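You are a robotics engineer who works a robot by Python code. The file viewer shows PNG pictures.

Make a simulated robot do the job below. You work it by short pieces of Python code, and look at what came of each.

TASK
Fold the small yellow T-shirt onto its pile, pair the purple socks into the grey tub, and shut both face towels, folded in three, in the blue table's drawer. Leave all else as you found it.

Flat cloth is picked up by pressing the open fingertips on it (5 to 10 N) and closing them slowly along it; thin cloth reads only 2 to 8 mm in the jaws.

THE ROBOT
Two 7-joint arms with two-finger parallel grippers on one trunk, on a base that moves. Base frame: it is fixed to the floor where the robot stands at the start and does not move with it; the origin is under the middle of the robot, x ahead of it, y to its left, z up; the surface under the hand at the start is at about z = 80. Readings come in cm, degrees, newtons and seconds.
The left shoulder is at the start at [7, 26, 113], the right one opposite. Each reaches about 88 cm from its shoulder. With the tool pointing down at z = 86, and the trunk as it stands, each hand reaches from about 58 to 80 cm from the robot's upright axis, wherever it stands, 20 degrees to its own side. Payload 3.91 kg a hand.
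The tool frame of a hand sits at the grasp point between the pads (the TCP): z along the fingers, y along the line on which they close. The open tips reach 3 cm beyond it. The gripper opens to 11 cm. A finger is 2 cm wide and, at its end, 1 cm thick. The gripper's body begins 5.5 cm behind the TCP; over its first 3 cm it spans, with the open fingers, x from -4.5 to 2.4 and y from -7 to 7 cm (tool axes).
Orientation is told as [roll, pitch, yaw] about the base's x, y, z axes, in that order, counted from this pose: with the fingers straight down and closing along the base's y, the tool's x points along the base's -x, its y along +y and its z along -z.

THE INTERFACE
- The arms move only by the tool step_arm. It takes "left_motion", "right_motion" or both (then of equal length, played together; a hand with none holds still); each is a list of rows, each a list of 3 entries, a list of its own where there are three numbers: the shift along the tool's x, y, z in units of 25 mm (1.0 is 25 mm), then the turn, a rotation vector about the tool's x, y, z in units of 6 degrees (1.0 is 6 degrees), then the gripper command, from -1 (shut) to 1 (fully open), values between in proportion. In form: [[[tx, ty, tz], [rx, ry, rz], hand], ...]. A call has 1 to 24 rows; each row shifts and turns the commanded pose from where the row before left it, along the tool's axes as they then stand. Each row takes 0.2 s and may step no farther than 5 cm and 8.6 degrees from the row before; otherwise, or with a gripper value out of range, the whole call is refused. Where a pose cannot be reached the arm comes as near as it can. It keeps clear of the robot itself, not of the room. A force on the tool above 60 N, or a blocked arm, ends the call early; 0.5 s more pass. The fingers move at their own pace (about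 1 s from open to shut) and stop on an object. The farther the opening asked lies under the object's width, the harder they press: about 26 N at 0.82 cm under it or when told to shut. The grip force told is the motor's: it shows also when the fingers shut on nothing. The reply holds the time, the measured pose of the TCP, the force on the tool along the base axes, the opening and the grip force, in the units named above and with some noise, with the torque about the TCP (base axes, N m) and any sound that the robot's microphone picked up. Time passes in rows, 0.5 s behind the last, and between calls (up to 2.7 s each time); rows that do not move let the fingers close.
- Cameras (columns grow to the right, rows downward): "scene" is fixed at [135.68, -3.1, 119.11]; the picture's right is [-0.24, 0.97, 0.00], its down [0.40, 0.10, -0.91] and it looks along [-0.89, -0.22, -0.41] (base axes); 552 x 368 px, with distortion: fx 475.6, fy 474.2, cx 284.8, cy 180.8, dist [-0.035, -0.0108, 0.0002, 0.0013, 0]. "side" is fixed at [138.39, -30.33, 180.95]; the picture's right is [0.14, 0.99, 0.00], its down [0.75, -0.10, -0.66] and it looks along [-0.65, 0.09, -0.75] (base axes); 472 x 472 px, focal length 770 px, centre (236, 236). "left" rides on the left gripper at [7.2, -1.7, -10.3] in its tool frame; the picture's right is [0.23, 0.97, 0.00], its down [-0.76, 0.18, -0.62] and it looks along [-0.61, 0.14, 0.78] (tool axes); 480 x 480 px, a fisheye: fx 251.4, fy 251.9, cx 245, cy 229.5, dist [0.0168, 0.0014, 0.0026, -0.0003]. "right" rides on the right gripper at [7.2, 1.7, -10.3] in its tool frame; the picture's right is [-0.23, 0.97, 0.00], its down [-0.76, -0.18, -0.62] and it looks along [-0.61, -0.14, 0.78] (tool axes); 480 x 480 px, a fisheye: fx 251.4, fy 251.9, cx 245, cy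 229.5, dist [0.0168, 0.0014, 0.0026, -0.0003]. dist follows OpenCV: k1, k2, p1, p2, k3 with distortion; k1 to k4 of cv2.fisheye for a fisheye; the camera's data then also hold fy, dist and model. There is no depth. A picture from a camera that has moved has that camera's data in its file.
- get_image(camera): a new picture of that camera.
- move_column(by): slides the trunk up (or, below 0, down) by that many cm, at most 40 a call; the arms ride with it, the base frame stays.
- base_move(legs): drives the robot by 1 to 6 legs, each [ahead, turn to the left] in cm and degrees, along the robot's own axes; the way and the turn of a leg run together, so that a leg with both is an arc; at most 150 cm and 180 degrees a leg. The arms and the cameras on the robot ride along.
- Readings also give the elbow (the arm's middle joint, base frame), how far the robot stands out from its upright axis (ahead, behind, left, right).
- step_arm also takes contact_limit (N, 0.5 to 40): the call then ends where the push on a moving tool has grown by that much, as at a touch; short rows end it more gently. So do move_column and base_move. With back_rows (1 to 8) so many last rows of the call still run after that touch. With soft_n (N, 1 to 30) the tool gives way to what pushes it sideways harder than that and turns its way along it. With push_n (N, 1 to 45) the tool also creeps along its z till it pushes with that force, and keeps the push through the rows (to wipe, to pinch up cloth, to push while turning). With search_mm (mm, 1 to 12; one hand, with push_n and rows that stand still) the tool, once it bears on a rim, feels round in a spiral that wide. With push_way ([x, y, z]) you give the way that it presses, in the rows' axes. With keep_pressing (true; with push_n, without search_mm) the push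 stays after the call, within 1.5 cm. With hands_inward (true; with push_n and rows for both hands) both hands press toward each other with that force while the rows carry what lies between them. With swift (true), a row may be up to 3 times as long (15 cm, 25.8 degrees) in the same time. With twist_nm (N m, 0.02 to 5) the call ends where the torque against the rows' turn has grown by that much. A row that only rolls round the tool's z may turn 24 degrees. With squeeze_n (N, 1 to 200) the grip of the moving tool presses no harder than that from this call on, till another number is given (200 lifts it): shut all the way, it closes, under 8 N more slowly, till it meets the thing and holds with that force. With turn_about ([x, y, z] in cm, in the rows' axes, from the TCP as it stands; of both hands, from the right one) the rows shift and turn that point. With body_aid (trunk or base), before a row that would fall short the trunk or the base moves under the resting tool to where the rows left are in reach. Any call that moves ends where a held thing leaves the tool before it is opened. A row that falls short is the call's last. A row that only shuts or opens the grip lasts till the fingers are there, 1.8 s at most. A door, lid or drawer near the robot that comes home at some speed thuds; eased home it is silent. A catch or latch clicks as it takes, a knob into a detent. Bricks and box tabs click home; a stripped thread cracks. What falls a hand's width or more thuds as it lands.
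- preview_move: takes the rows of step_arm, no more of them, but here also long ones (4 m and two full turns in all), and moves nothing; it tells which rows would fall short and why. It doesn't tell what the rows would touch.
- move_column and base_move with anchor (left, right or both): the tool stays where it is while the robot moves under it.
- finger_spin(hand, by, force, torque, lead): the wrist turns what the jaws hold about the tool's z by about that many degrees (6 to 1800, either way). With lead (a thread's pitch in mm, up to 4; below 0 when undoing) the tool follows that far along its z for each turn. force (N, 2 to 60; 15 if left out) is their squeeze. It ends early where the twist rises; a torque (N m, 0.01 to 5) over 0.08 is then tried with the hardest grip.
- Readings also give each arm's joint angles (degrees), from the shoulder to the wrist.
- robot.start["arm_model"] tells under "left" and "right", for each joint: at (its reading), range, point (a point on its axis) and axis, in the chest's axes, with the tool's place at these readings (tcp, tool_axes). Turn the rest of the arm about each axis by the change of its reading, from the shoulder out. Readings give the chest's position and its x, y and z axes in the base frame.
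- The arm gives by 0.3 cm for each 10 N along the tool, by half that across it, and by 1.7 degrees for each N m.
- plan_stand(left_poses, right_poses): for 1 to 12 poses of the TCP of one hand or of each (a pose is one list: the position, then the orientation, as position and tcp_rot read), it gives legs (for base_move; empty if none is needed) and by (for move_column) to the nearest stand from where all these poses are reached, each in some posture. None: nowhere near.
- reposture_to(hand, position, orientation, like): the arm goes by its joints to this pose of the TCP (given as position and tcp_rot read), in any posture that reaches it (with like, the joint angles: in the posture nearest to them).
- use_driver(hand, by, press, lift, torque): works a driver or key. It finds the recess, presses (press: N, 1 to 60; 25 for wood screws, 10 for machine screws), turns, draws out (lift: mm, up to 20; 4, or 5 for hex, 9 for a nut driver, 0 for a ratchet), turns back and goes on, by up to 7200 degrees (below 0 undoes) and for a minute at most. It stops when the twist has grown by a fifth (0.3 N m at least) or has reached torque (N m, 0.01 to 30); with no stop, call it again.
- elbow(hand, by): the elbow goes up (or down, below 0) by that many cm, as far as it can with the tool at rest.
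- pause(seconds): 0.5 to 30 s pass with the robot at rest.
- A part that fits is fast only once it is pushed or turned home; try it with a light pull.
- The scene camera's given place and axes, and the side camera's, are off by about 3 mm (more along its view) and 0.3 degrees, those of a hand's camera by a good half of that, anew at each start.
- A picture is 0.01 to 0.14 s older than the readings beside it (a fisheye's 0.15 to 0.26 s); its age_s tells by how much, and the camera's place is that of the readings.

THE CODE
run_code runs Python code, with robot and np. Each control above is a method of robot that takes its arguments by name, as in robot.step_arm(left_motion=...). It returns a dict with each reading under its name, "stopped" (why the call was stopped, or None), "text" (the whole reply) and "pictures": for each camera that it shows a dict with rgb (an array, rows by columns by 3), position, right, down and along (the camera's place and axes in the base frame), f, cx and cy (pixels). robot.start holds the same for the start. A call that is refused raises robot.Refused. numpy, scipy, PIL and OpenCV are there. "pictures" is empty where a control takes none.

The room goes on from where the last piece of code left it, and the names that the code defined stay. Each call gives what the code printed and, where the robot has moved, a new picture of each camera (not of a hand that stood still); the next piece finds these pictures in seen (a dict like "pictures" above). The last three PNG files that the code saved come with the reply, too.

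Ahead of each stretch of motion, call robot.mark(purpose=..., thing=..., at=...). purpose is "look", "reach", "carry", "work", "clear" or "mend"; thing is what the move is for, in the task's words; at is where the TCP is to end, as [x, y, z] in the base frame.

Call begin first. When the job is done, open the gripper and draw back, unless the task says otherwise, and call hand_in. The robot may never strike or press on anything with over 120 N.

Request:
begin()

```text
The code runs in /workdir/runs/start0.
clock: 0.0
left_position: [45.62, 3.07, 106.68]
left_tcp_rot: [0.0, 0.0, -0.1]
left_wrist_force: [0.0, 0.0, 0.0]
left_wrist_torque: [0.0, 0.0, 0.0]
left_opening: 11.0
left_grasp_force: 0.0
left_joint angles: [145.6, -2.2, -131.1, 105.0, -34.1, 43.9, -161.2]
left_elbow: [30.0, 22.2, 142.9]
right_position: [43.56, -45.96, 104.91]
right_tcp_rot: [0.0, 0.0, 0.0]
right_wrist_force: [0.0, 0.0, 0.0]
right_wrist_torque: [0.0, 0.0, 0.0]
right_opening: 11.0
right_grasp_force: 0.0
right_joint angles: [-21.3, 136.3, 16.5, 111.7, -60.7, 34.3, 136.6]
right_elbow: [19.9, -51.5, 137.9]
trunk travel left (down, up): [-64.0, 30.0]
robot x, y, heading: [-0.14, -0.08, -0.1]
stands out: [51.0, 28.0, 33.0, 60.0]
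chest position: [0.02, -0.02, 112.98]
chest axes: [[1.0, 0.0, -0.0001], [0.0, 1.0, 0.0002], [0.0001, -0.0002, 1.0]]
at 0 s; pictures: scene, right, left, side
```

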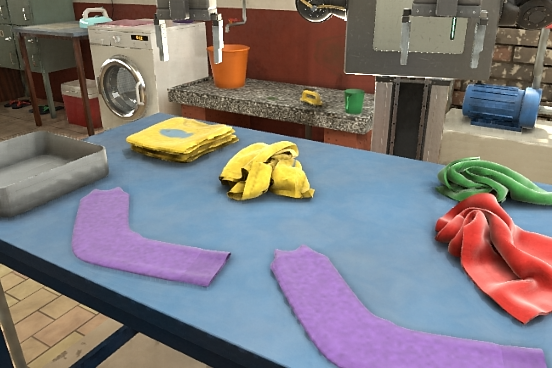

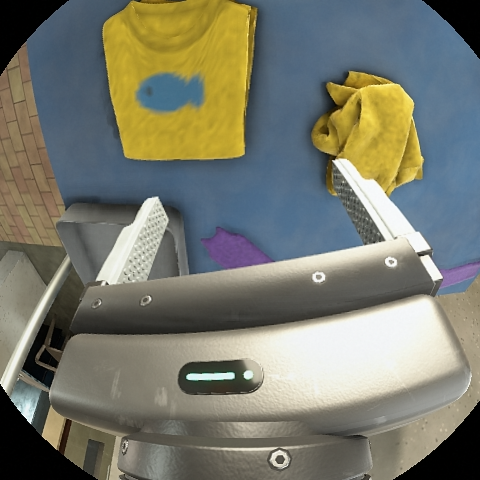

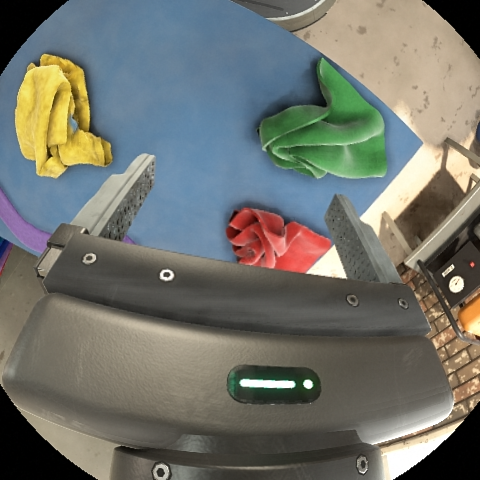

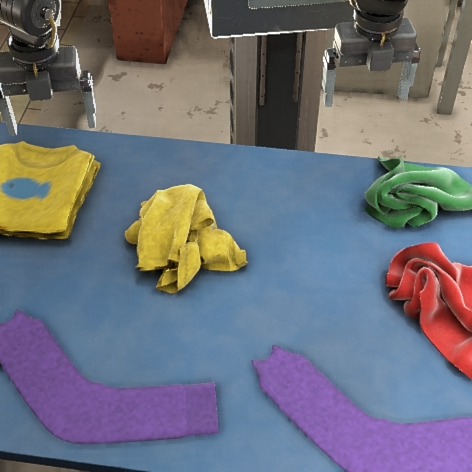

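```python
import numpy as np, cv2, json
from PIL import Image
from scipy.spatial.transform import Rotation as Rot
S=robot.start
for k,v in S.items():
    if k not in('pictures',): print(k, str(v)[:1500])
for c,p in S['pictures'].items():
    print(c,{k:(v if k!='rgb' else v.shape) for k,v in p.items()})
def up(p,name,s=2,box=None):
    im=p['rgb'] if isinstance(p,dict) else p
    if box: im=im[box[1]:box[3],box[0]:box[2]]
    Image.fromarray(cv2.resize(im,None,fx=s,fy=s,interpolation=cv2.INTER_CUBIC)).save(name)
up(S['pictures']['scene'],'a.png',2.5);up(S['pictures']['side'],'b.png',2.5);up(S['pictures']['left'],'c.png',2.5)
```

```text
stopped None
text clock: 0.0
left_position: [45.62, 3.07, 106.68]
left_tcp_rot: [0.0, 0.0, -0.1]
left_wrist_force: [0.0, 0.0, 0.0]
left_wrist_torque: [0.0, 0.0, 0.0]
left_opening: 11.0
left_grasp_force: 0.0
left_joint angles: [145.6, -2.2, -131.1, 105.0, -34.1, 43.9, -161.2]
left_elbow: [30.0, 22.2, 142.9]
right_position: [43.56, -45.96, 104.91]
right_tcp_rot: [0.0, 0.0, 0.0]
right_wrist_force: [0.0, 0.0, 0.0]
right_wrist_torque: [0.0, 0.0, 0.0]
right_opening: 11.0
right_grasp_force: 0.0
right_joint angles: [-21.3, 136.3, 16.5, 111.7, -60.7, 34.3, 136.6]
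right_elbow: [19.9, -51.5, 137.9]
trunk travel left (down, up): [-64.0, 30.0]
robot x, y, heading: [-0.14, -0.08, -0.1]
stands out: [51.0, 28.0, 33.0, 60.0]
chest position: [0.02, -0.02, 112.98]
chest axes: [[1.0, 0.0, -0.0001], [0.0, 1.0, 0.0002], [0.0001, -0.0002, 1.0]]
clock 0.0
left_position [45.62, 3.07, 106.68]
left_tcp_rot [0.0, 0.0, -0.1]
left_wrist_force [0.0, 0.0, 0.0]
left_wrist_torque [0.0, 0.0, 0.0]
left_opening 11.0
left_grasp_force 0.0
left_joint angles [145.6, -2.2, -131.1, 105.0, -34.1, 43.9, -161.2]
left_elbow [30.0, 22.2, 142.9]
right_position [43.56, -45.96, 104.91]
right_tcp_rot [0.0, 0.0, 0.0]
right_wrist_force [0.0, 0.0, 0.0]
right_wrist_torque [0.0, 0.0, 0.0]
right_opening 11.0
right_grasp_force 0.0
right_joint angles [-21.3, 136.3, 16.5, 111.7, -60.7, 34.3, 136.6]
right_elbow [19.9, -51.5, 137.9]
trunk travel left (down, up) [-64.0, 30.0]
robot x, y, heading [-0.14, -0.08, -0.1]
stands out [51.0, 28.0, 33.0, 60.0]
chest position [0.02, -0.02, 112.98]
chest axes [[1.0, 0.0, -0.0001], [0.0, 1.0, 0.0002], [0.0001, -0.0002, 1.0]]
arm_model {'left': {'at': [145.58, -2.23, -131.13, 104.99, -34.12, 43.92, -161.2], 'range': [[-66.0, 170.0], [-23.0, 147.0], [-147.0, 147.0], [2.0, 144.0], [-84.0, 84.0], [-115.0, 115.0], [-172.0, 172.0]], 'point': [[6.98, 18.8, 0.0], [6.98, 26.04, 0.0], [13.39, 25.6, 9.36], [29.98, 22.24, 29.97], [40.5, 4.88, 18.31], [45.59, 3.13, 12.73], [45.59, 3.13, 7.23]], 'axis': [[0.0, -1.0, 0.0002], [-0.825, 0.0001, 0.5651], [-0.5647, 0.0387, -0.8244], [0.6359, 0.6571, -0.4047], [-0.6815, 0.232, -0.694], [0.3233, 0.9463, -0.001], [-0.0001, 0.0011, 1.0]], 'slides': [False, False, False, False, False, False, False], 'tcp': [45.59, 3.11, -6.27], 'tool_axes': [[-1.0, 0.001, -0.0001], [0.001, 1.0, -0.0011], [0.0001, -0.0011, -1.0]]}, 'right':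 {'at': [-21.33, 136.28, 16.46, 111.67, -60.72, 34.34, 136.65], 'range': [[-66.0, 170.0], [-23.0, 147.0], [-147.0, 147.0], [2.0, 144.0], [-84.0, 84.0], [-115.0, 115.0], [-172.0, 172.0]], 'point': [[6.98, -18.76, 0.01], [6.98, -25.99, 0.01], [9.97, -33.84, 7.66], [19.92, -51.5, 24.98], [40.34, -42.92, 17.37], [43.52, -45.92, 10.97], [43.52, -45.92, 5.47]], 'axis': [[0.0, -1.0, 0.0002], [-0.9315, 0.0001, 0.3637], [0.2628, -0.691, 0.6734], [-0.0229, 0.6933, 0.7203], [0.6004, -0.5666, 0.5644], [0.6861, 0.7275, 0.0005], [0.0006, 0.0001, -1.0]], 'slides': [False, False, False, False, False, False, False], 'tcp': [43.53, -45.92, -8.03], 'tool_axes': [[-1.0, -0.0005, -0.0006], [-0.0005, 1.0, 0.0001], [0.0006, 0.0001, -1.0]]}}
scene {'position': array([135.68,  -3.1 , 119.11]), 'right': array([-0.2376,  0.9714,  0.    ]), 'down': array([ 0.3984,  0.0975, -0.912 ]), 'along': array([-0.8859, -0.2167, -0.4102]), 'f': 475.6, 'cx': 284.8, 'cy': 180.8, 'fy': 474.2, 'dist': array([-0.035 , -0.0108,  0.0002,  0.0013,  0.    ]), 'model': 'radial', 'age_s': 0.089, 'rgb': (368, 552, 3)}
right {'position': array([ 36.4 , -44.31, 115.26]), 'right': array([0.2254, 0.9743, 0.0011]), 'down': array([ 0.7614, -0.1769,  0.6237]), 'along': array([ 0.6078, -0.1398, -0.7816]), 'f': 251.4, 'cx': 245.0, 'cy': 229.5, 'fy': 251.9, 'dist': array([ 0.0168,  0.0014,  0.0026, -0.0003]), 'model': 'fisheye', 'age_s': 0.208, 'rgb': (480, 480, 3)}
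left {'position': array([ 38.29,   1.31, 116.9 ]), 'right': array([-2.273e-01,  9.738e-01, -4.000e-04]), 'down': array([0.7614, 0.178 , 0.6234]), 'along': array([ 0.6071,  0.1414, -0.782 ]), 'f': 251.4, 'cx': 245.0, 'cy': 229.5, 'fy': 251.9, 'dist': array([ 0.0168,  0.0014,  0.0026, -0.0003]), 'model': 'fisheye', 'age_s': 0.231, 'rgb': (480, 480, 3)}
side {'position': array([138.39, -30.33, 180.95]), 'right': array([0.1359, 0.9907, 0.    ]), 'down': array([ 0.7462, -0.1024, -0.6578]), 'along': array([-0.6517,  0.0894, -0.7532]), 'f': 770.1, 'cx': 236.0, 'cy': 236.0, 'age_s': 0.103, 'rgb': (472, 472, 3)}
at 0 s; pictures: a.png, b.png, c.png
```

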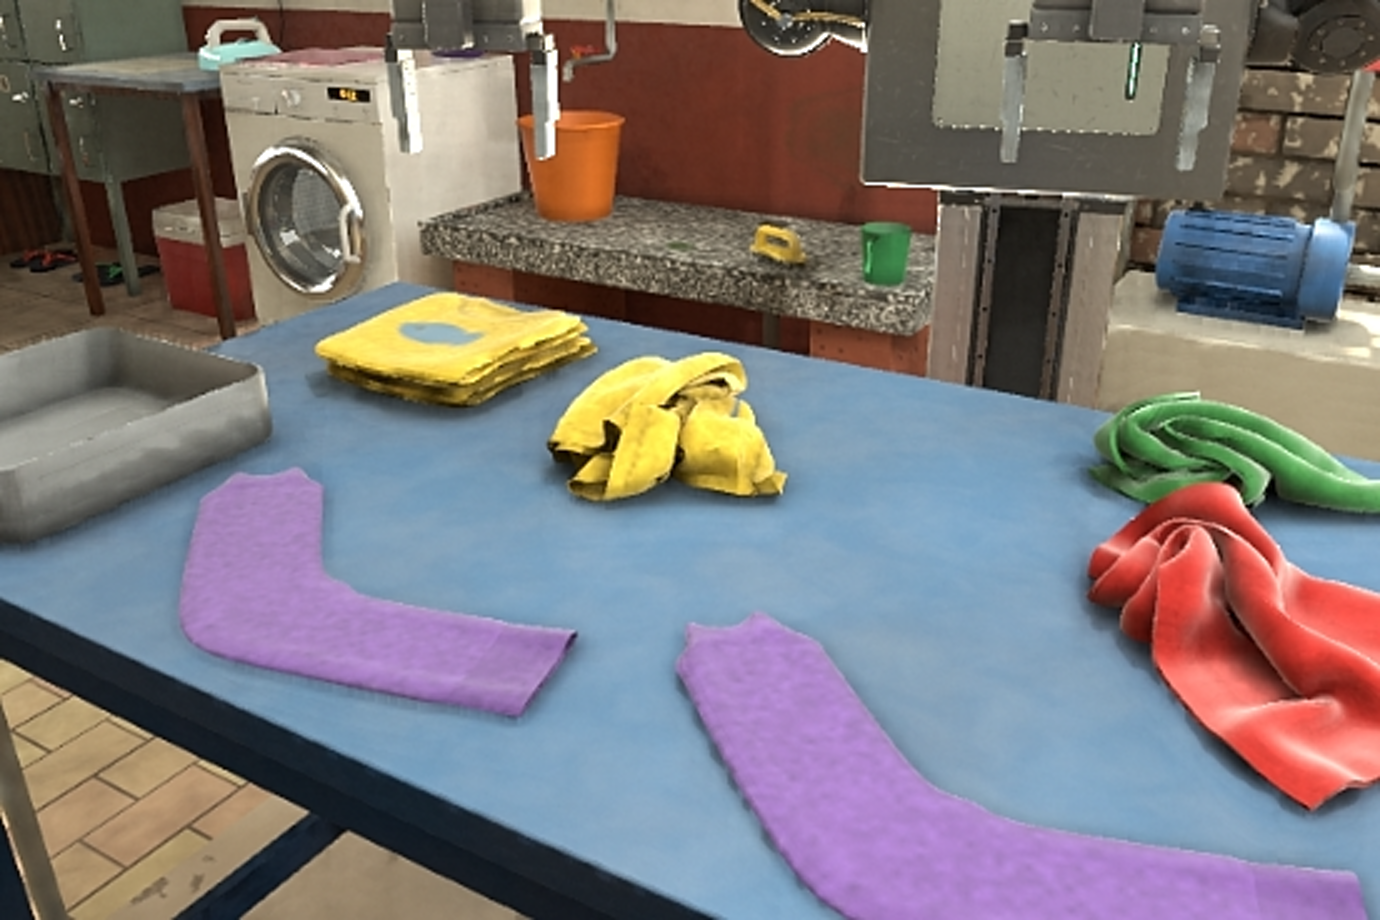

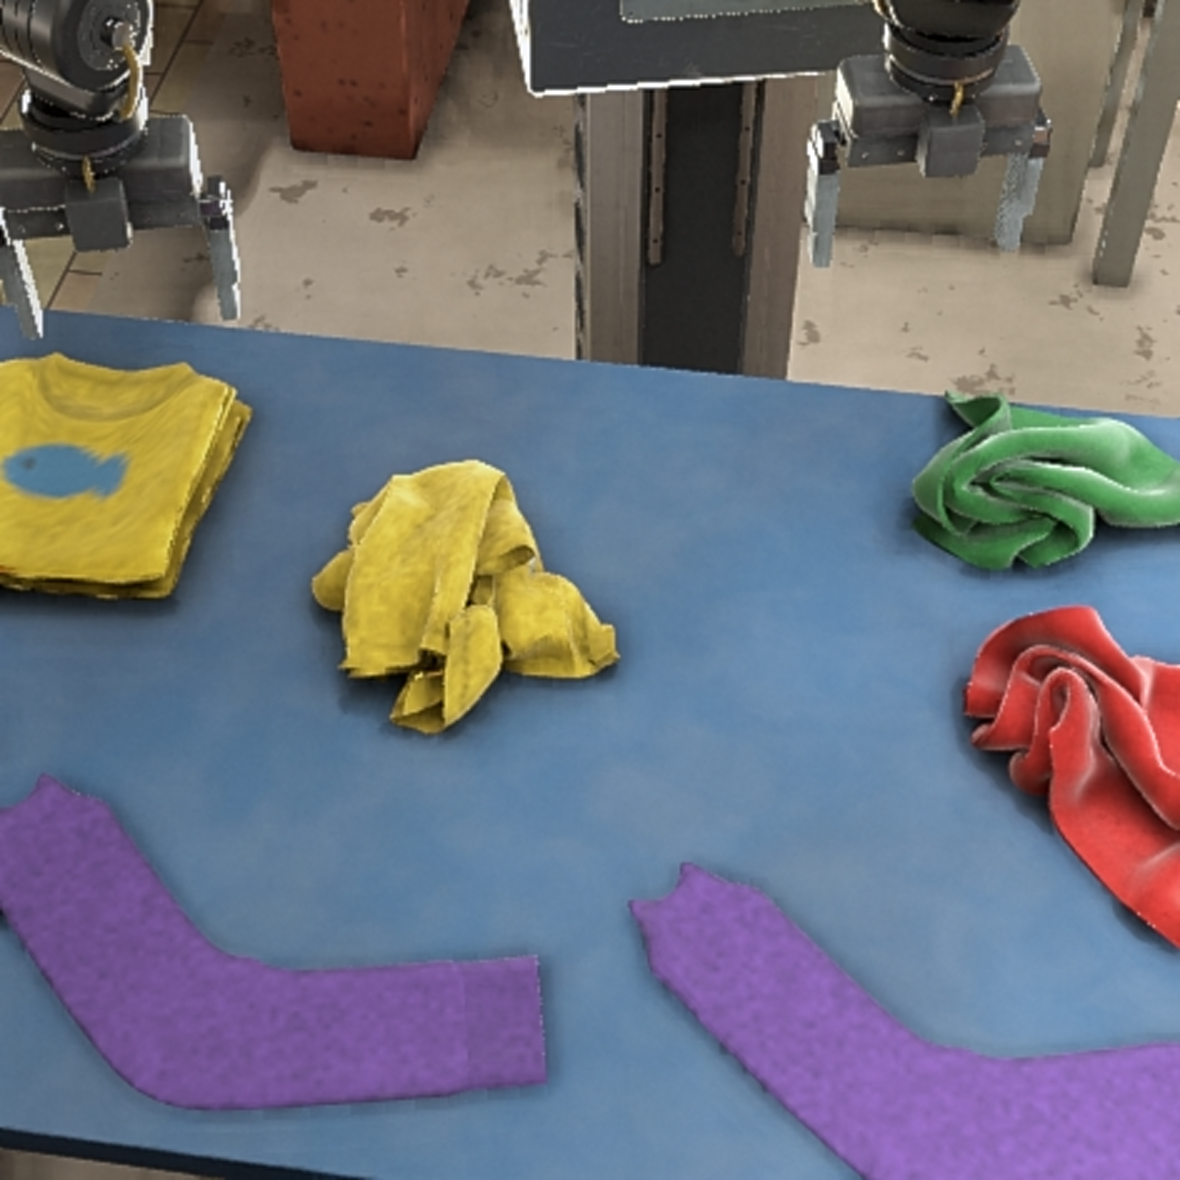

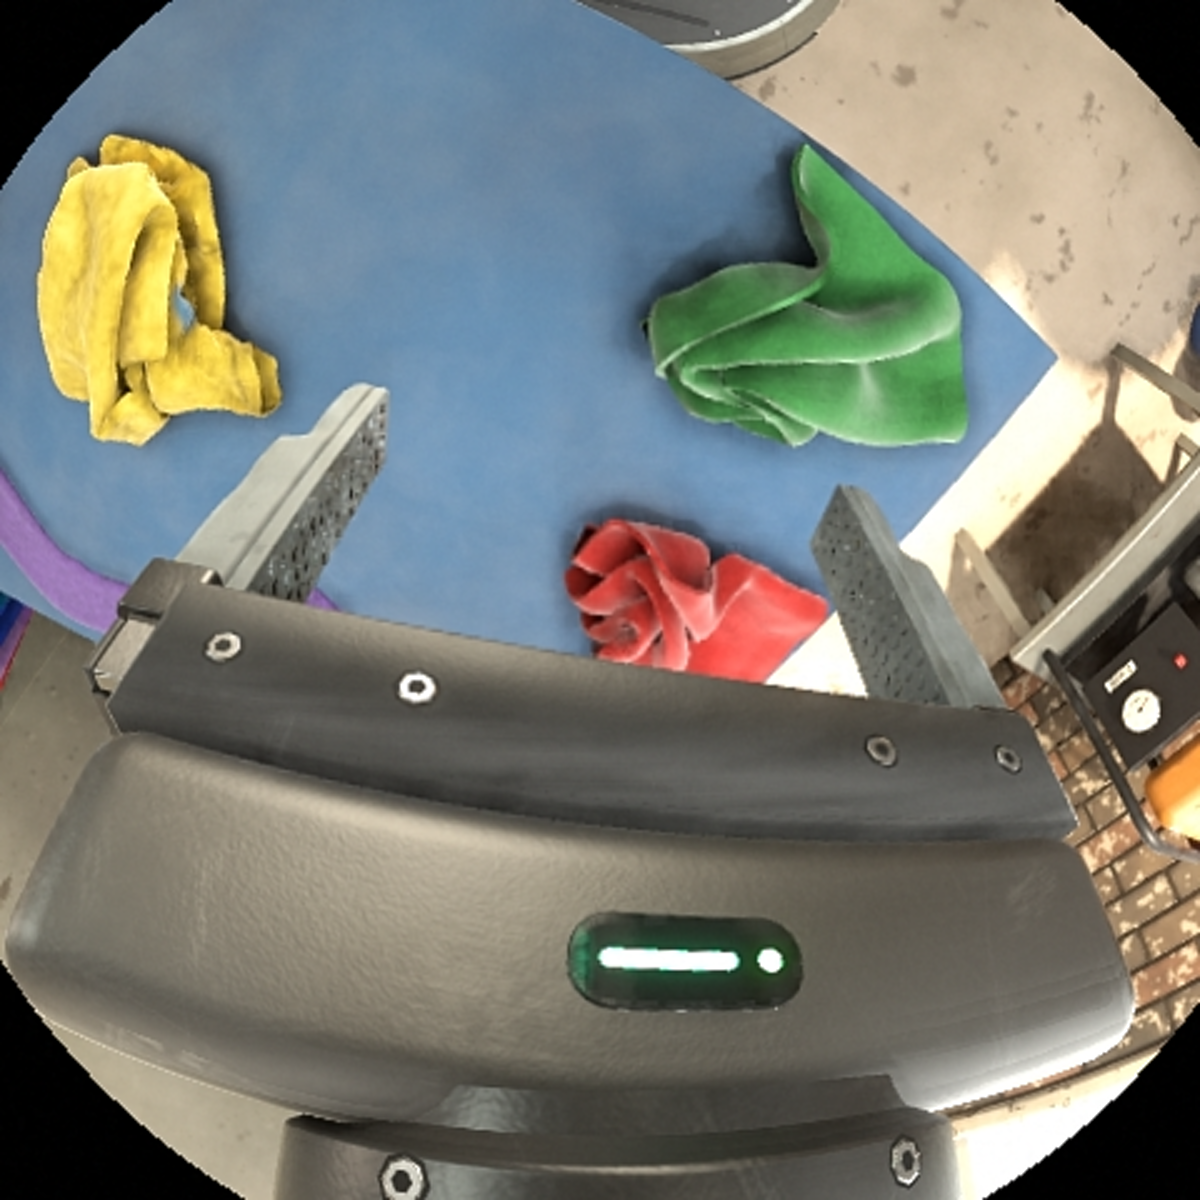

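```python
def proj(p,P):
    P=np.atleast_2d(np.asarray(P,float)); d=P-p['position']
    X=d@p['right'];Y=d@p['down'];Z=d@p['along']
    fy=p.get('fy',p['f']); m=p.get('model')
    if m=='fisheye':
        r=np.hypot(X,Y); th=np.arctan2(r,Z); k=p['dist']
        td=th*(1+k[0]*th**2+k[1]*th**4+k[2]*th**6+k[3]*th**8)
        s=td/np.maximum(r,1e-9); x=X*s;y=Y*s
    else:
        Z=np.where(Z<1e-3,1e-3,Z); x=X/Z;y=Y/Z
        if m=='radial':
            k1,k2,p1,p2,k3=p['dist']; r2=np.minimum(x*x+y*y,2.0)
            g=1+k1*r2+k2*r2**2+k3*r2**3
            x,y=x*g+2*p1*x*y+p2*(r2+2*x*x), y*g+p1*(r2+2*y*y)+2*p2*x*y
    return np.stack([p['f']*x+p['cx'],fy*y+p['cy']],-1)
def ray(p,u,v):
    fy=p.get('fy',p['f']); m=p.get('model')
    x=(u-p['cx'])/p['f'];y=(v-p['cy'])/fy
    if m=='fisheye':
        td=np.hypot(x,y);th=td;k=p['dist']
        for _ in range(20): th=td/(1+k[0]*th**2+k[1]*th**4+k[2]*th**6+k[3]*th**8)
        s=np.sin(th)/max(td,1e-9); d=np.array([x*s,y*s,np.cos(th)])
    else:
        if m=='radial':
            K=np.array([[p['f'],0,p['cx']],[0,fy,p['cy']],[0,0,1]])
            x,y=cv2.undistortPoints(np.array([[[u,v]]],float),K,np.array(p['dist'],float))[0,0]
        d=np.array([x,y,1.])
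    w=d[0]*p['right']+d[1]*p['down']+d[2]*p['along']
    return w/np.linalg.norm(w)
def hit(p,u,v,z=80):
    d=ray(p,u,v);t=(z-p['position'][2])/d[2];return p['position']+t*d
def tri(*obs):
    A=np.zeros((3,3));b=np.zeros(3)
    for p,u,v in obs:
        d=ray(p,u,v);M=np.eye(3)-np.outer(d,d);A+=M;b+=M@p['position']
    X=np.linalg.solve(A,b)
    res=[float(np.linalg.norm(np.cross(X-p['position'],ray(p,u,v)))) for p,u,v in obs]
    return np.round(X,2),np.round(res,2)
def ortho(p,x0=20,x1=105,y0=-85,y1=55,z=80,s=8,grid=10,name=None):
    # picture: up = +x, left = +y  (robot's view)
    xs=x1-(np.arange(int((x1-x0)*s))+.5)/s; ys=y1-(np.arange(int((y1-y0)*s))+.5)/s
    XX,YY=np.meshgrid(xs,ys,indexing='ij')
    uv=proj(p,np.stack([XX.ravel(),YY.ravel(),np.full(XX.size,z)],-1)).reshape(*XX.shape,2).astype(np.float32)
    im=cv2.remap(p['rgb'],uv[...,0],uv[...,1],cv2.INTER_CUBIC).copy()
    if grid:
        ov=im.copy()
        for x in np.arange(np.ceil(x0/grid)*grid,x1,grid):
            r=int((x1-x)*s);cv2.line(ov,(0,r),(im.shape[1],r),(255,255,255),1)
        for y in np.arange(np.ceil(y0/grid)*grid,y1,grid):
            c=int((y1-y)*s);cv2.line(ov,(c,0),(c,im.shape[0]),(255,255,255),1)
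        im=cv2.addWeighted(ov,.3,im,.7,0)
        for x in np.arange(np.ceil(x0/grid)*grid,x1,grid):
            r=int((x1-x)*s);cv2.putText(im,'%g'%x,(2,r-2),0,.45,(255,255,255),1,cv2.LINE_AA)
        for y in np.arange(np.ceil(y0/grid)*grid,y1,grid):
            c=int((y1-y)*s);cv2.putText(im,'%g'%y,(c+2,12),0,.45,(255,255,255),1,cv2.LINE_AA)
    if name: Image.fromarray(im).save(name)
    return im
P0=S['pictures']
a=ortho(P0['side'],s=7);b=ortho(P0['scene'],s=7);c=ortho(P0['left'],s=7);d=ortho(P0['right'],s=7)
Image.fromarray(np.vstack([a,b])).save('a.png');Image.fromarray(np.vstack([c,d])).save('b.png')
up(P0['right'],'c.png',2.5)
```

```text
at 0 s; pictures: a.png, b.png, c.png
```

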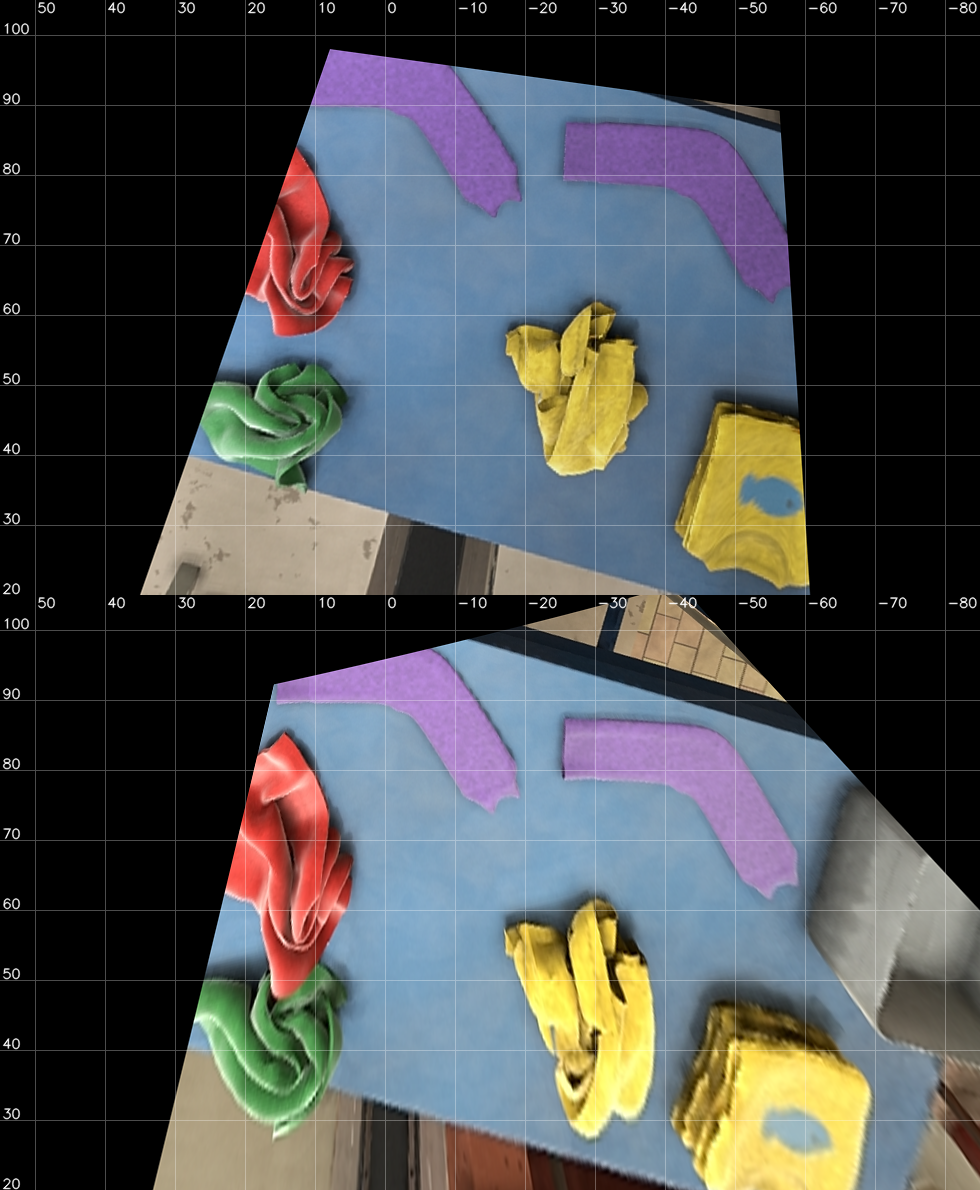

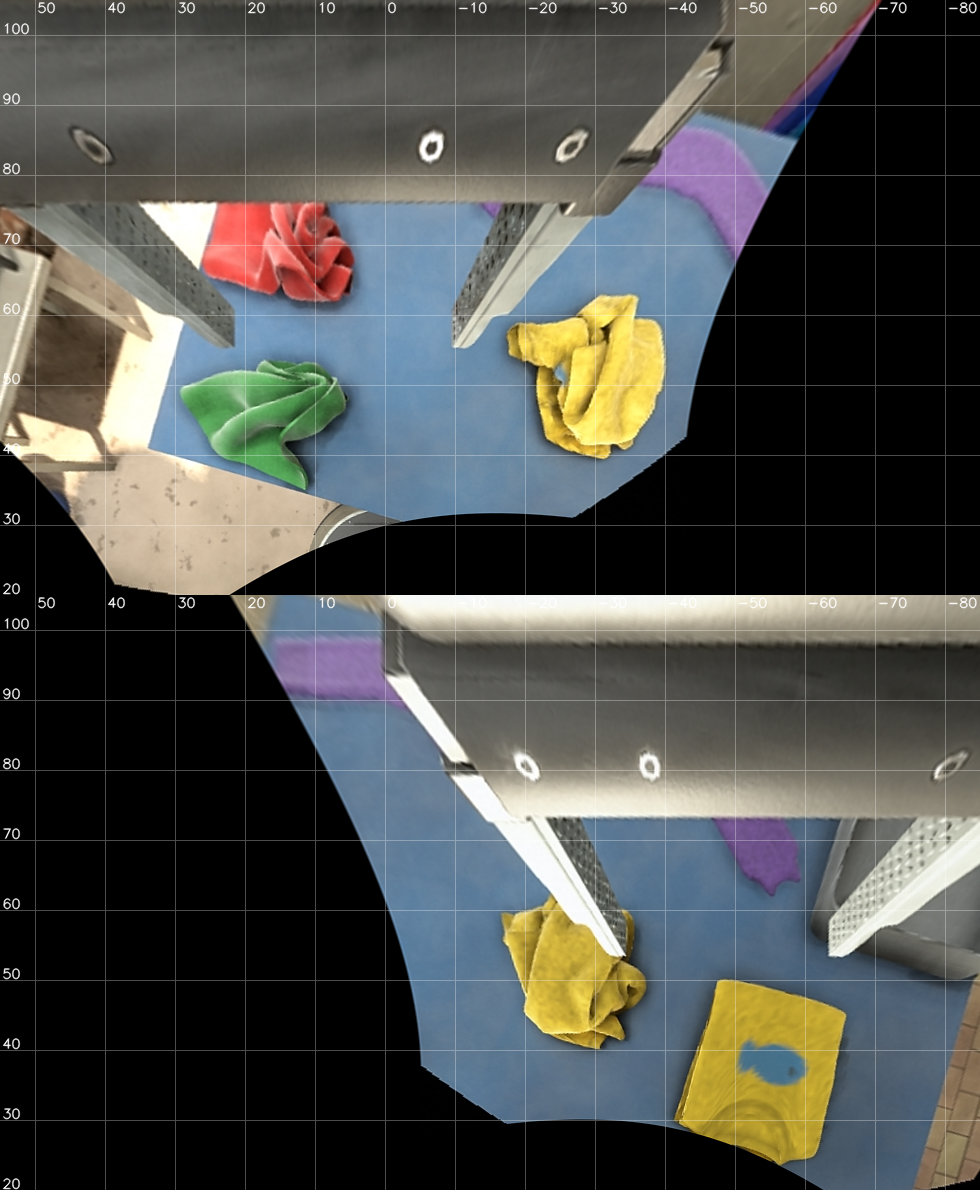

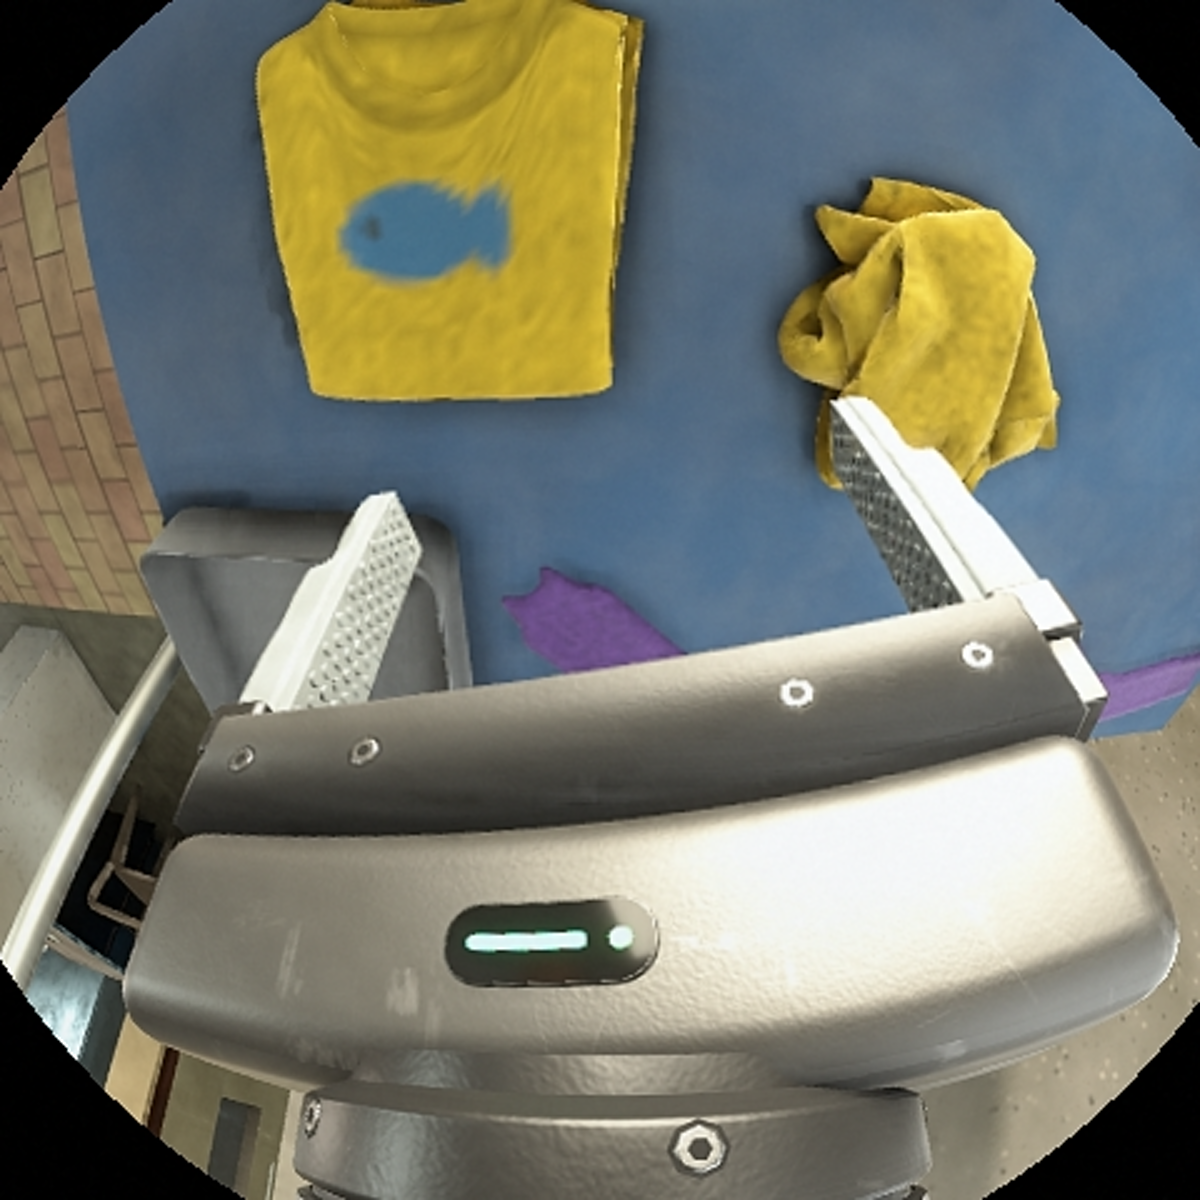

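```python
import time
def grab(cam,n=1):
    ps=[]
    for i in range(n):
        r=robot.get_image(camera=cam)
        ps.append(r['pictures'][cam] if 'pictures' in r else r)
    p=dict(ps[-1]); p['rgb']=np.mean([q['rgb'].astype(float) for q in ps],0).round().astype(np.uint8)
    return p
t=time.time()
A0={c:grab(c,4) for c in ['scene','side','left','right']}
print(time.time()-t)
def crop(p,box,s,gam=1.0,ticks=20):
    im=p['rgb'][max(box[1],0):box[3],max(box[0],0):box[2]]
    im=cv2.resize(im,None,fx=s,fy=s,interpolation=cv2.INTER_LANCZOS4)
    if gam!=1: im=(255*(im/255.)**gam).astype(np.uint8)
    im=im.copy()
    if ticks:
        for u in range(-(-box[0]//ticks)*ticks,box[2],ticks):
            c=int((u-box[0]+.5)*s);cv2.line(im,(c,0),(c,8),(255,255,255),1);cv2.putText(im,str(u),(c+2,20),0,.42,(255,255,255),1,cv2.LINE_AA)
        for v in range(-(-box[1]//ticks)*ticks,box[3],ticks):
            r=int((v-box[1]+.5)*s);cv2.line(im,(0,r),(8,r),(255,255,255),1);cv2.putText(im,str(v),(10,r+4),0,.42,(255,255,255),1,cv2.LINE_AA)
    return im
def save(name,*ims,vert=False):
    if vert:
        w=max(i.shape[1] for i in ims); o=np.vstack([np.pad(i,((0,4),(0,w-i.shape[1]),(0,0))) for i in ims])
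    else:
        h=max(i.shape[0] for i in ims); o=np.hstack([np.pad(i,((0,h-i.shape[0]),(0,4),(0,0))) for i in ims])
    Image.fromarray(o).save(name)
save('a.png',crop(A0['side'],(115,170,260,305),7,1.4))
save('b.png',crop(A0['scene'],(210,130,325,210),9,1.8))
save('c.png',crop(A0['left'],(5,45,120,190),6,1.6),crop(A0['right'],(305,60,430,205),6,1.2))
```

```text
6.003810882568359
at 0 s; pictures: a.png, b.png, c.png
```

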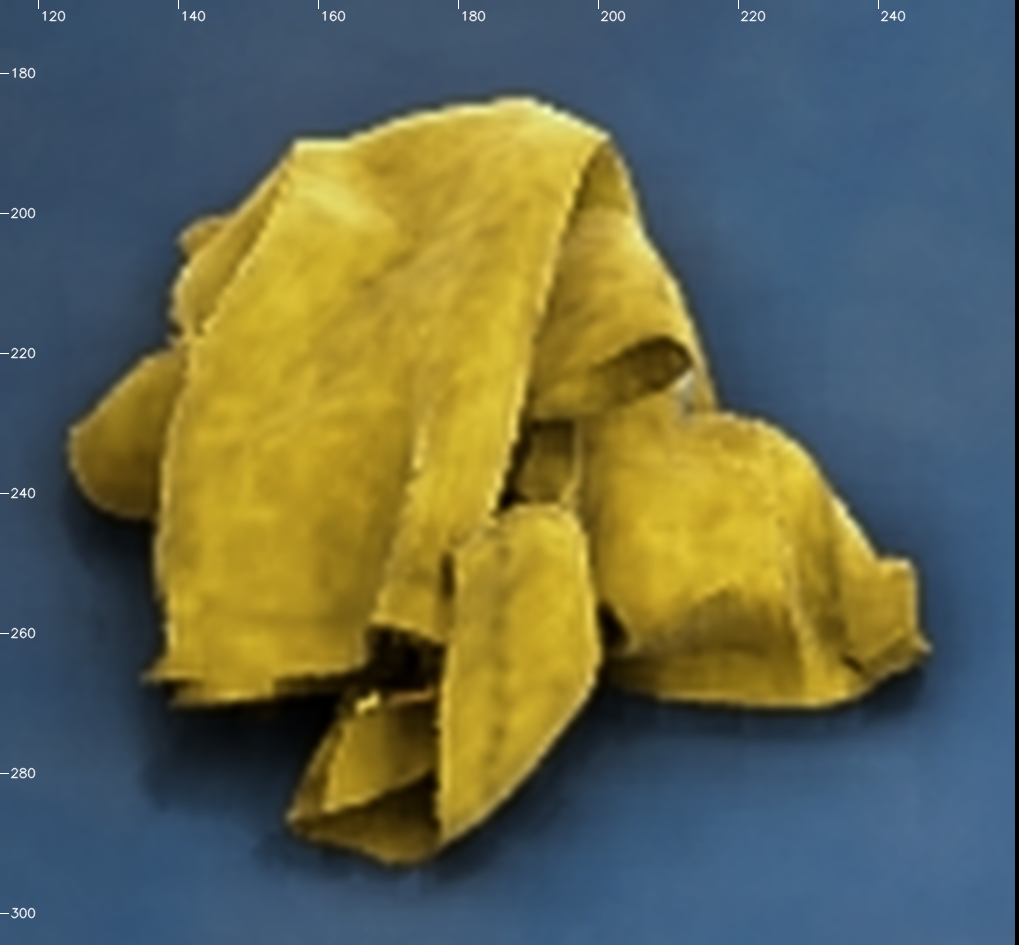

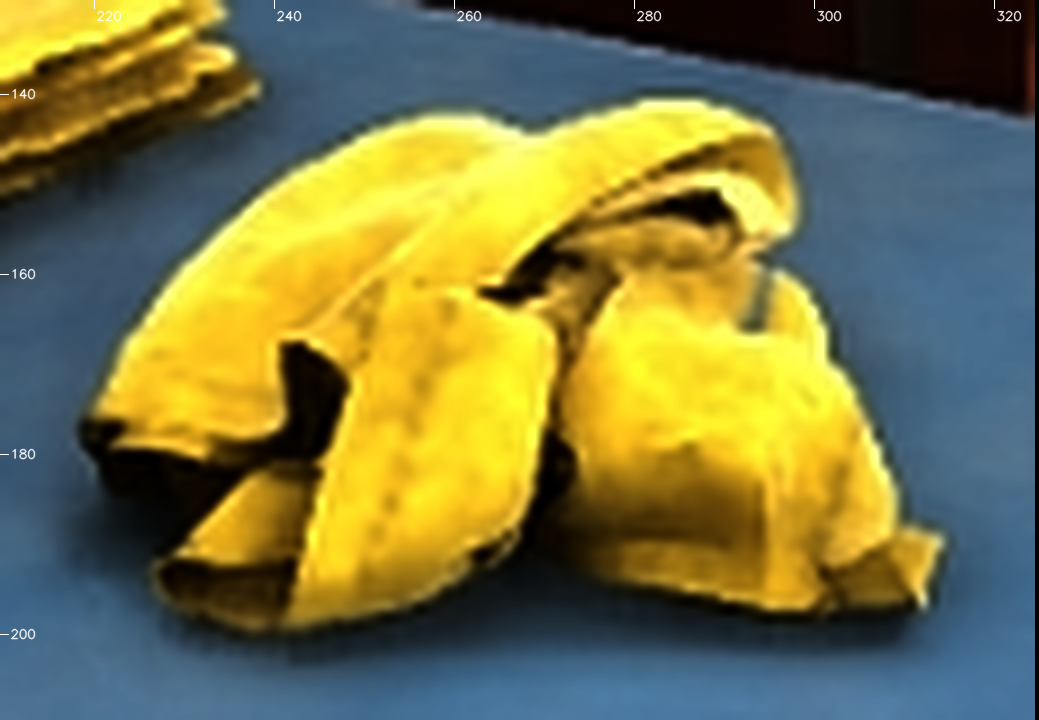

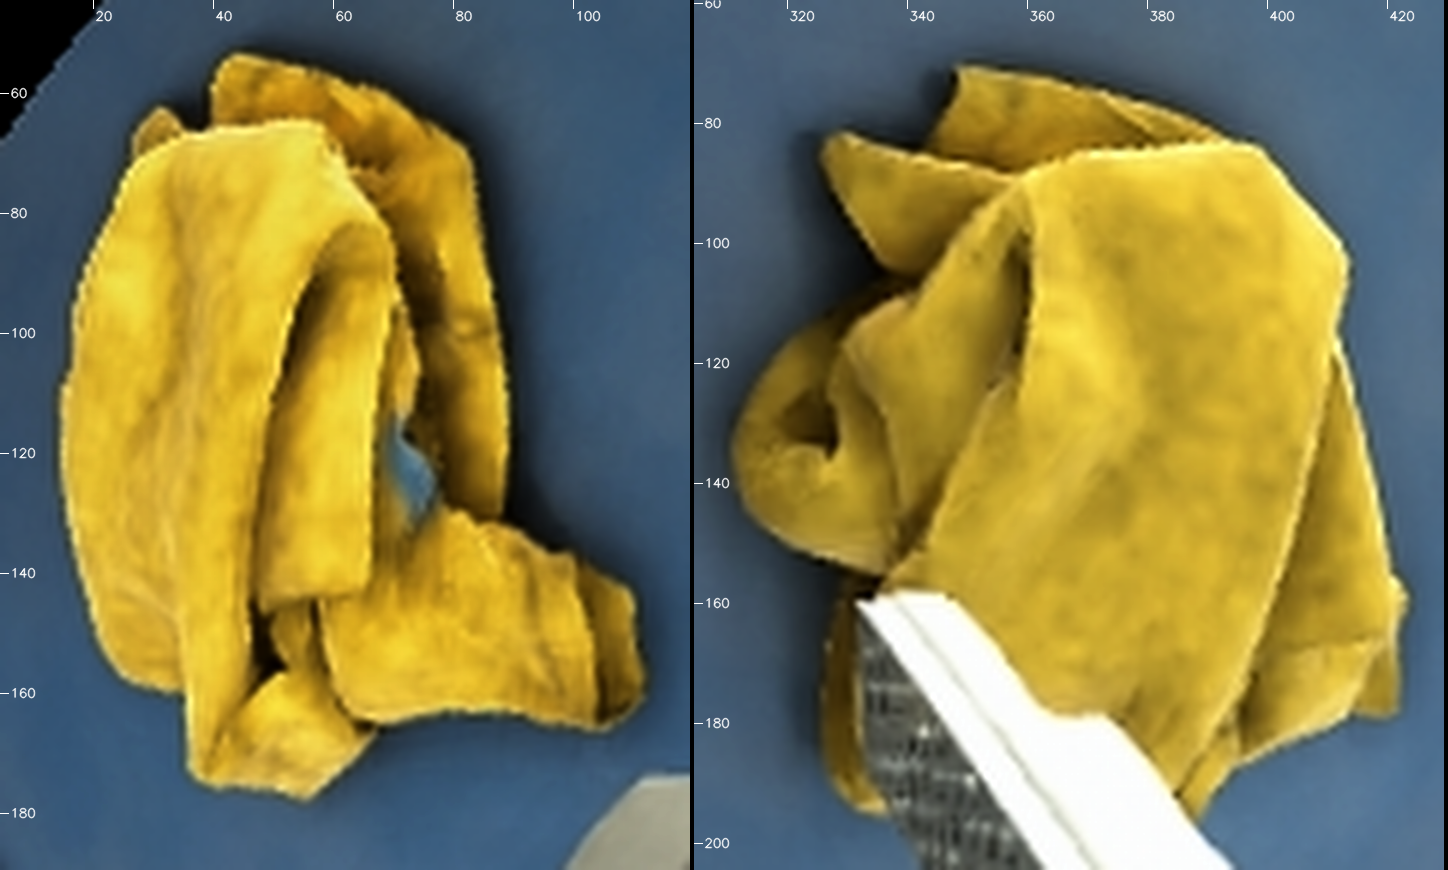

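```python
from scipy.optimize import least_squares
AM=S['arm_model']
def rod(a,t):
    x,y,z=a;K=np.array([[0,-z,y],[z,0,-x],[-y,x,0]]);return np.eye(3)+np.sin(t)*K+(1-np.cos(t))*K@K
_M={h:dict(at=np.array(AM[h]['at']),rg=np.array(AM[h]['range']),pt=np.array(AM[h]['point']),ax=np.array(AM[h]['axis'])/np.linalg.norm(AM[h]['axis'],axis=1)[:,None],tcp=np.array(AM[h]['tcp']),T=np.array(AM[h]['tool_axes']).T) for h in('left','right')}
def fk(h,q,jac=False):
    m=_M[h];R=np.eye(3);t=np.zeros(3);pts=[];axs=[]
    for i in range(7):
        pts.append(R@m['pt'][i]+t);axs.append(R@m['ax'][i])
        Ri=rod(m['ax'][i],np.radians(q[i]-m['at'][i]));t=t+R@(m['pt'][i]-Ri@m['pt'][i]);R=R@Ri
    p=R@m['tcp']+t;Rt=R@m['T']
    if jac:
        J=np.array([np.r_[np.cross(a,p-o),a] for a,o in zip(axs,pts)]).T
        return p,Rt,J,pts
    return p,Rt
def ik(h,p,R,q0,it=60,marg=2):
    m=_M[h];q=np.array(q0,float);lo=m['rg'][:,0]+marg;hi=m['rg'][:,1]-marg;W=np.array([1,1,1,20,20,20.])
    for k in range(it):
        pp,RR,J,_=fk(h,q,True)
        e=np.r_[p-pp,cv2.Rodrigues(R@RR.T)[0].ravel()]*W
        n=np.linalg.norm(e)
        if n<.05:return q,n
        if n>8:e*=8/n
        Jw=J*W[:,None];act=np.ones(7,bool)
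        for _ in range(3):
            Ja=Jw*act;dq=np.degrees(Ja.T@np.linalg.solve(Ja@Ja.T+2*np.eye(6),e))
            bad=((q<=lo+1e-6)&(dq<0))|((q>=hi-1e-6)&(dq>0))
            if not bad.any():break
            act&=~bad
        q=np.clip(q+dq,lo,hi)
    return q,n
RD=np.diag([-1.,1,-1])
def Rrpy(r):return Rot.from_euler('xyz',r,degrees=True).as_matrix()@RD
def rpy(R):return Rot.from_matrix(R@RD.T).as_euler('xyz',degrees=True)
# table edges
p=A0['left'];print('corner',hit(p,1057/2.5,357/2.5))
e=np.array([hit(A0['side'],u/2.5,v/2.5) for u,v in[(40,312),(400,347),(800,381),(1170,414)]]);print(e)
print('ang',np.degrees(np.arctan2(e[-1,0]-e[0,0],e[-1,1]-e[0,1])))
print('far',[hit(A0['scene'],u/2.5,v/2.5) for u,v in[(0,598),(400,787),(680,918)]])
print('right',[hit(A0['right'],u/2.5,v/2.5) for u,v in[(68,110),(100,320),(155,490)]],hit(A0['scene'],398/2.5,283/2.5))
print('counter leg',hit(A0['side'],415/2.5,158/2.5,0),hit(A0['side'],292/2.5,148/2.5,0),'cab',hit(A0['side'],1070/2.5,243/2.5,0),hit(A0['side'],1115/2.5,285/2.5,0))
print('table z',tri((A0['side'],537/2.5-.5,957/2.5-.5),(A0['scene'],577/2.5-.5,632/2.5-.5)),tri((A0['side'],545/2.5-.5,1081/2.5-.5),(A0['scene'],518/2.5-.5,716/2.5-.5)),
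 tri((A0['side'],46/2.5-.5,773/2.5-.5),(A0['scene'],298/2.5-.5,467/2.5-.5),(A0['right'],543/2.5-.5,567/2.5-.5)))
print('hemcorner',tri((A0['side'],136,267),(A0['scene'],218.5,177)),tri((A0['side'],156,286.5),(A0['scene'],227,193)),tri((A0['side'],246,262),(A0['scene'],312,196.5)),tri((A0['side'],167,259),(A0['scene'],241,167.5)))
print('pile',tri((A0['side'],163/2.5-.5,580/2.5-.5),(A0['scene'],461/2.5-.5,383/2.5-.5),(A0['right'],610/2.5-.5,388/2.5-.5)),tri((A0['scene'],317/2.5-.5,347/2.5-.5),(A0['right'],313/2.5-.5,392/2.5-.5)),tri((A0['side'],236/2.5-.5,390/2.5-.5),(A0['scene'],580/2.5-.5,318/2.5-.5),(A0['right'],626/2.5-.5,17/2.5-.5)))
t=time.time();rng=np.random.default_rng(0)
def reach(h,p,R,n=4):
    m=_M[h]
    for k in range(n):
        q0=m['at'] if k==0 else rng.uniform(m['rg'][:,0],m['rg'][:,1])*.7+.3*m['rg'].mean(1)
        q,e=ik(h,p,R,q0)
        if e<.1:return q
for tz in(113,128,143):
  for z in (83,120):
    print('trunk',tz,'z',z)
    for x in range(90,20,-10):
        print(x,''.join('#' if reach('right',np.array([x,y,z-tz]),RD,3) is not None else '.' for y in range(40,-81,-10)))
print(time.time()-t)
```

```text
corner [41.01507259 33.85950993 80.        ]
[[ 15.95962425 -57.75764389  80.        ]
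 [ 24.01548949 -29.64402272  80.        ]
 [ 32.096159     0.5533793   80.        ]
 [ 39.49261897  27.52775919  80.        ]]
ang 15.425898937183963
far [array([ 84.12434817, -62.51395653,  80.        ]), array([ 94.2098409 , -29.13395639,  80.        ]), array([ 99.0450581 , -13.48511838,  80.        ])]
right [array([ 20.3921517 , -75.23701841,  80.        ]), array([ 34.34351673, -79.72196734,  80.        ]), array([ 47.77895211, -83.173349  ,  80.        ])] [ 12.62187956 -71.39663447  80.        ]
counter leg [-110.05531532  -23.6593266     0.        ] [-115.23858566  -42.48080038    0.        ] cab [-76.11015504  70.84720965   0.        ] [-65.94282273  74.44354386   0.        ]
table z (array([ 79.4 , -25.37,  80.36]), array([0.18, 0.18])) (array([ 87.22, -25.91,  79.84]), array([0.11, 0.11])) (array([ 61.7 , -55.1 ,  80.13]), array([0.09, 0.32, 0.25]))
hemcorner (array([ 57.13, -35.69,  82.02]), array([0.19, 0.19])) (array([ 60.46, -32.77,  80.49]), array([0.15, 0.15])) (array([ 56.82, -17.3 ,  79.83]), array([0.16, 0.16])) (array([ 58.73, -30.46,  85.18]), array([0.2, 0.2]))
pile (array([ 48.63, -47.13,  83.01]), array([0.24, 0.5 , 0.27])) (array([ 44.06, -63.34,  83.56]), array([0.3, 0.3])) (array([ 30.36, -42.25,  83.31]), array([0.26, 0.18, 0.13]))
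trunk 113 z 83
90 .............
80 .............
70 ....#.###....
60 ......#..##..
50 ........####.
40 ...#....#####
30 ....##..#####
trunk 113 z 120
90 .............
80 .............
70 .............
60 .............
50 ......#..#.#.
40 ........##.##
30 .......######
trunk 128 z 83
90 .............
80 .............
70 .............
60 ....#######..
50 ....##.####..
40 ...#..#.####.
30 .....#..#.###
trunk 128 z 120
90 .............
80 .............
70 .....#...#...
60 .........#...
50 .......#####.
40 .....#..#####
30 ...#.....####
trunk 143 z 83
90 .............
80 .............
70 .............
60 ......##.....
50 .....#.##.#..
40 ...#.#..####.
30 ....#.#.####.
trunk 143 z 120
90 .............
80 .............
70 ....#..#.....
60 .....#####.#.
50 .......######
40 ........#####
30 .........####
27.969539165496826
at 0 s; pictures: none, as the robot has not moved
```

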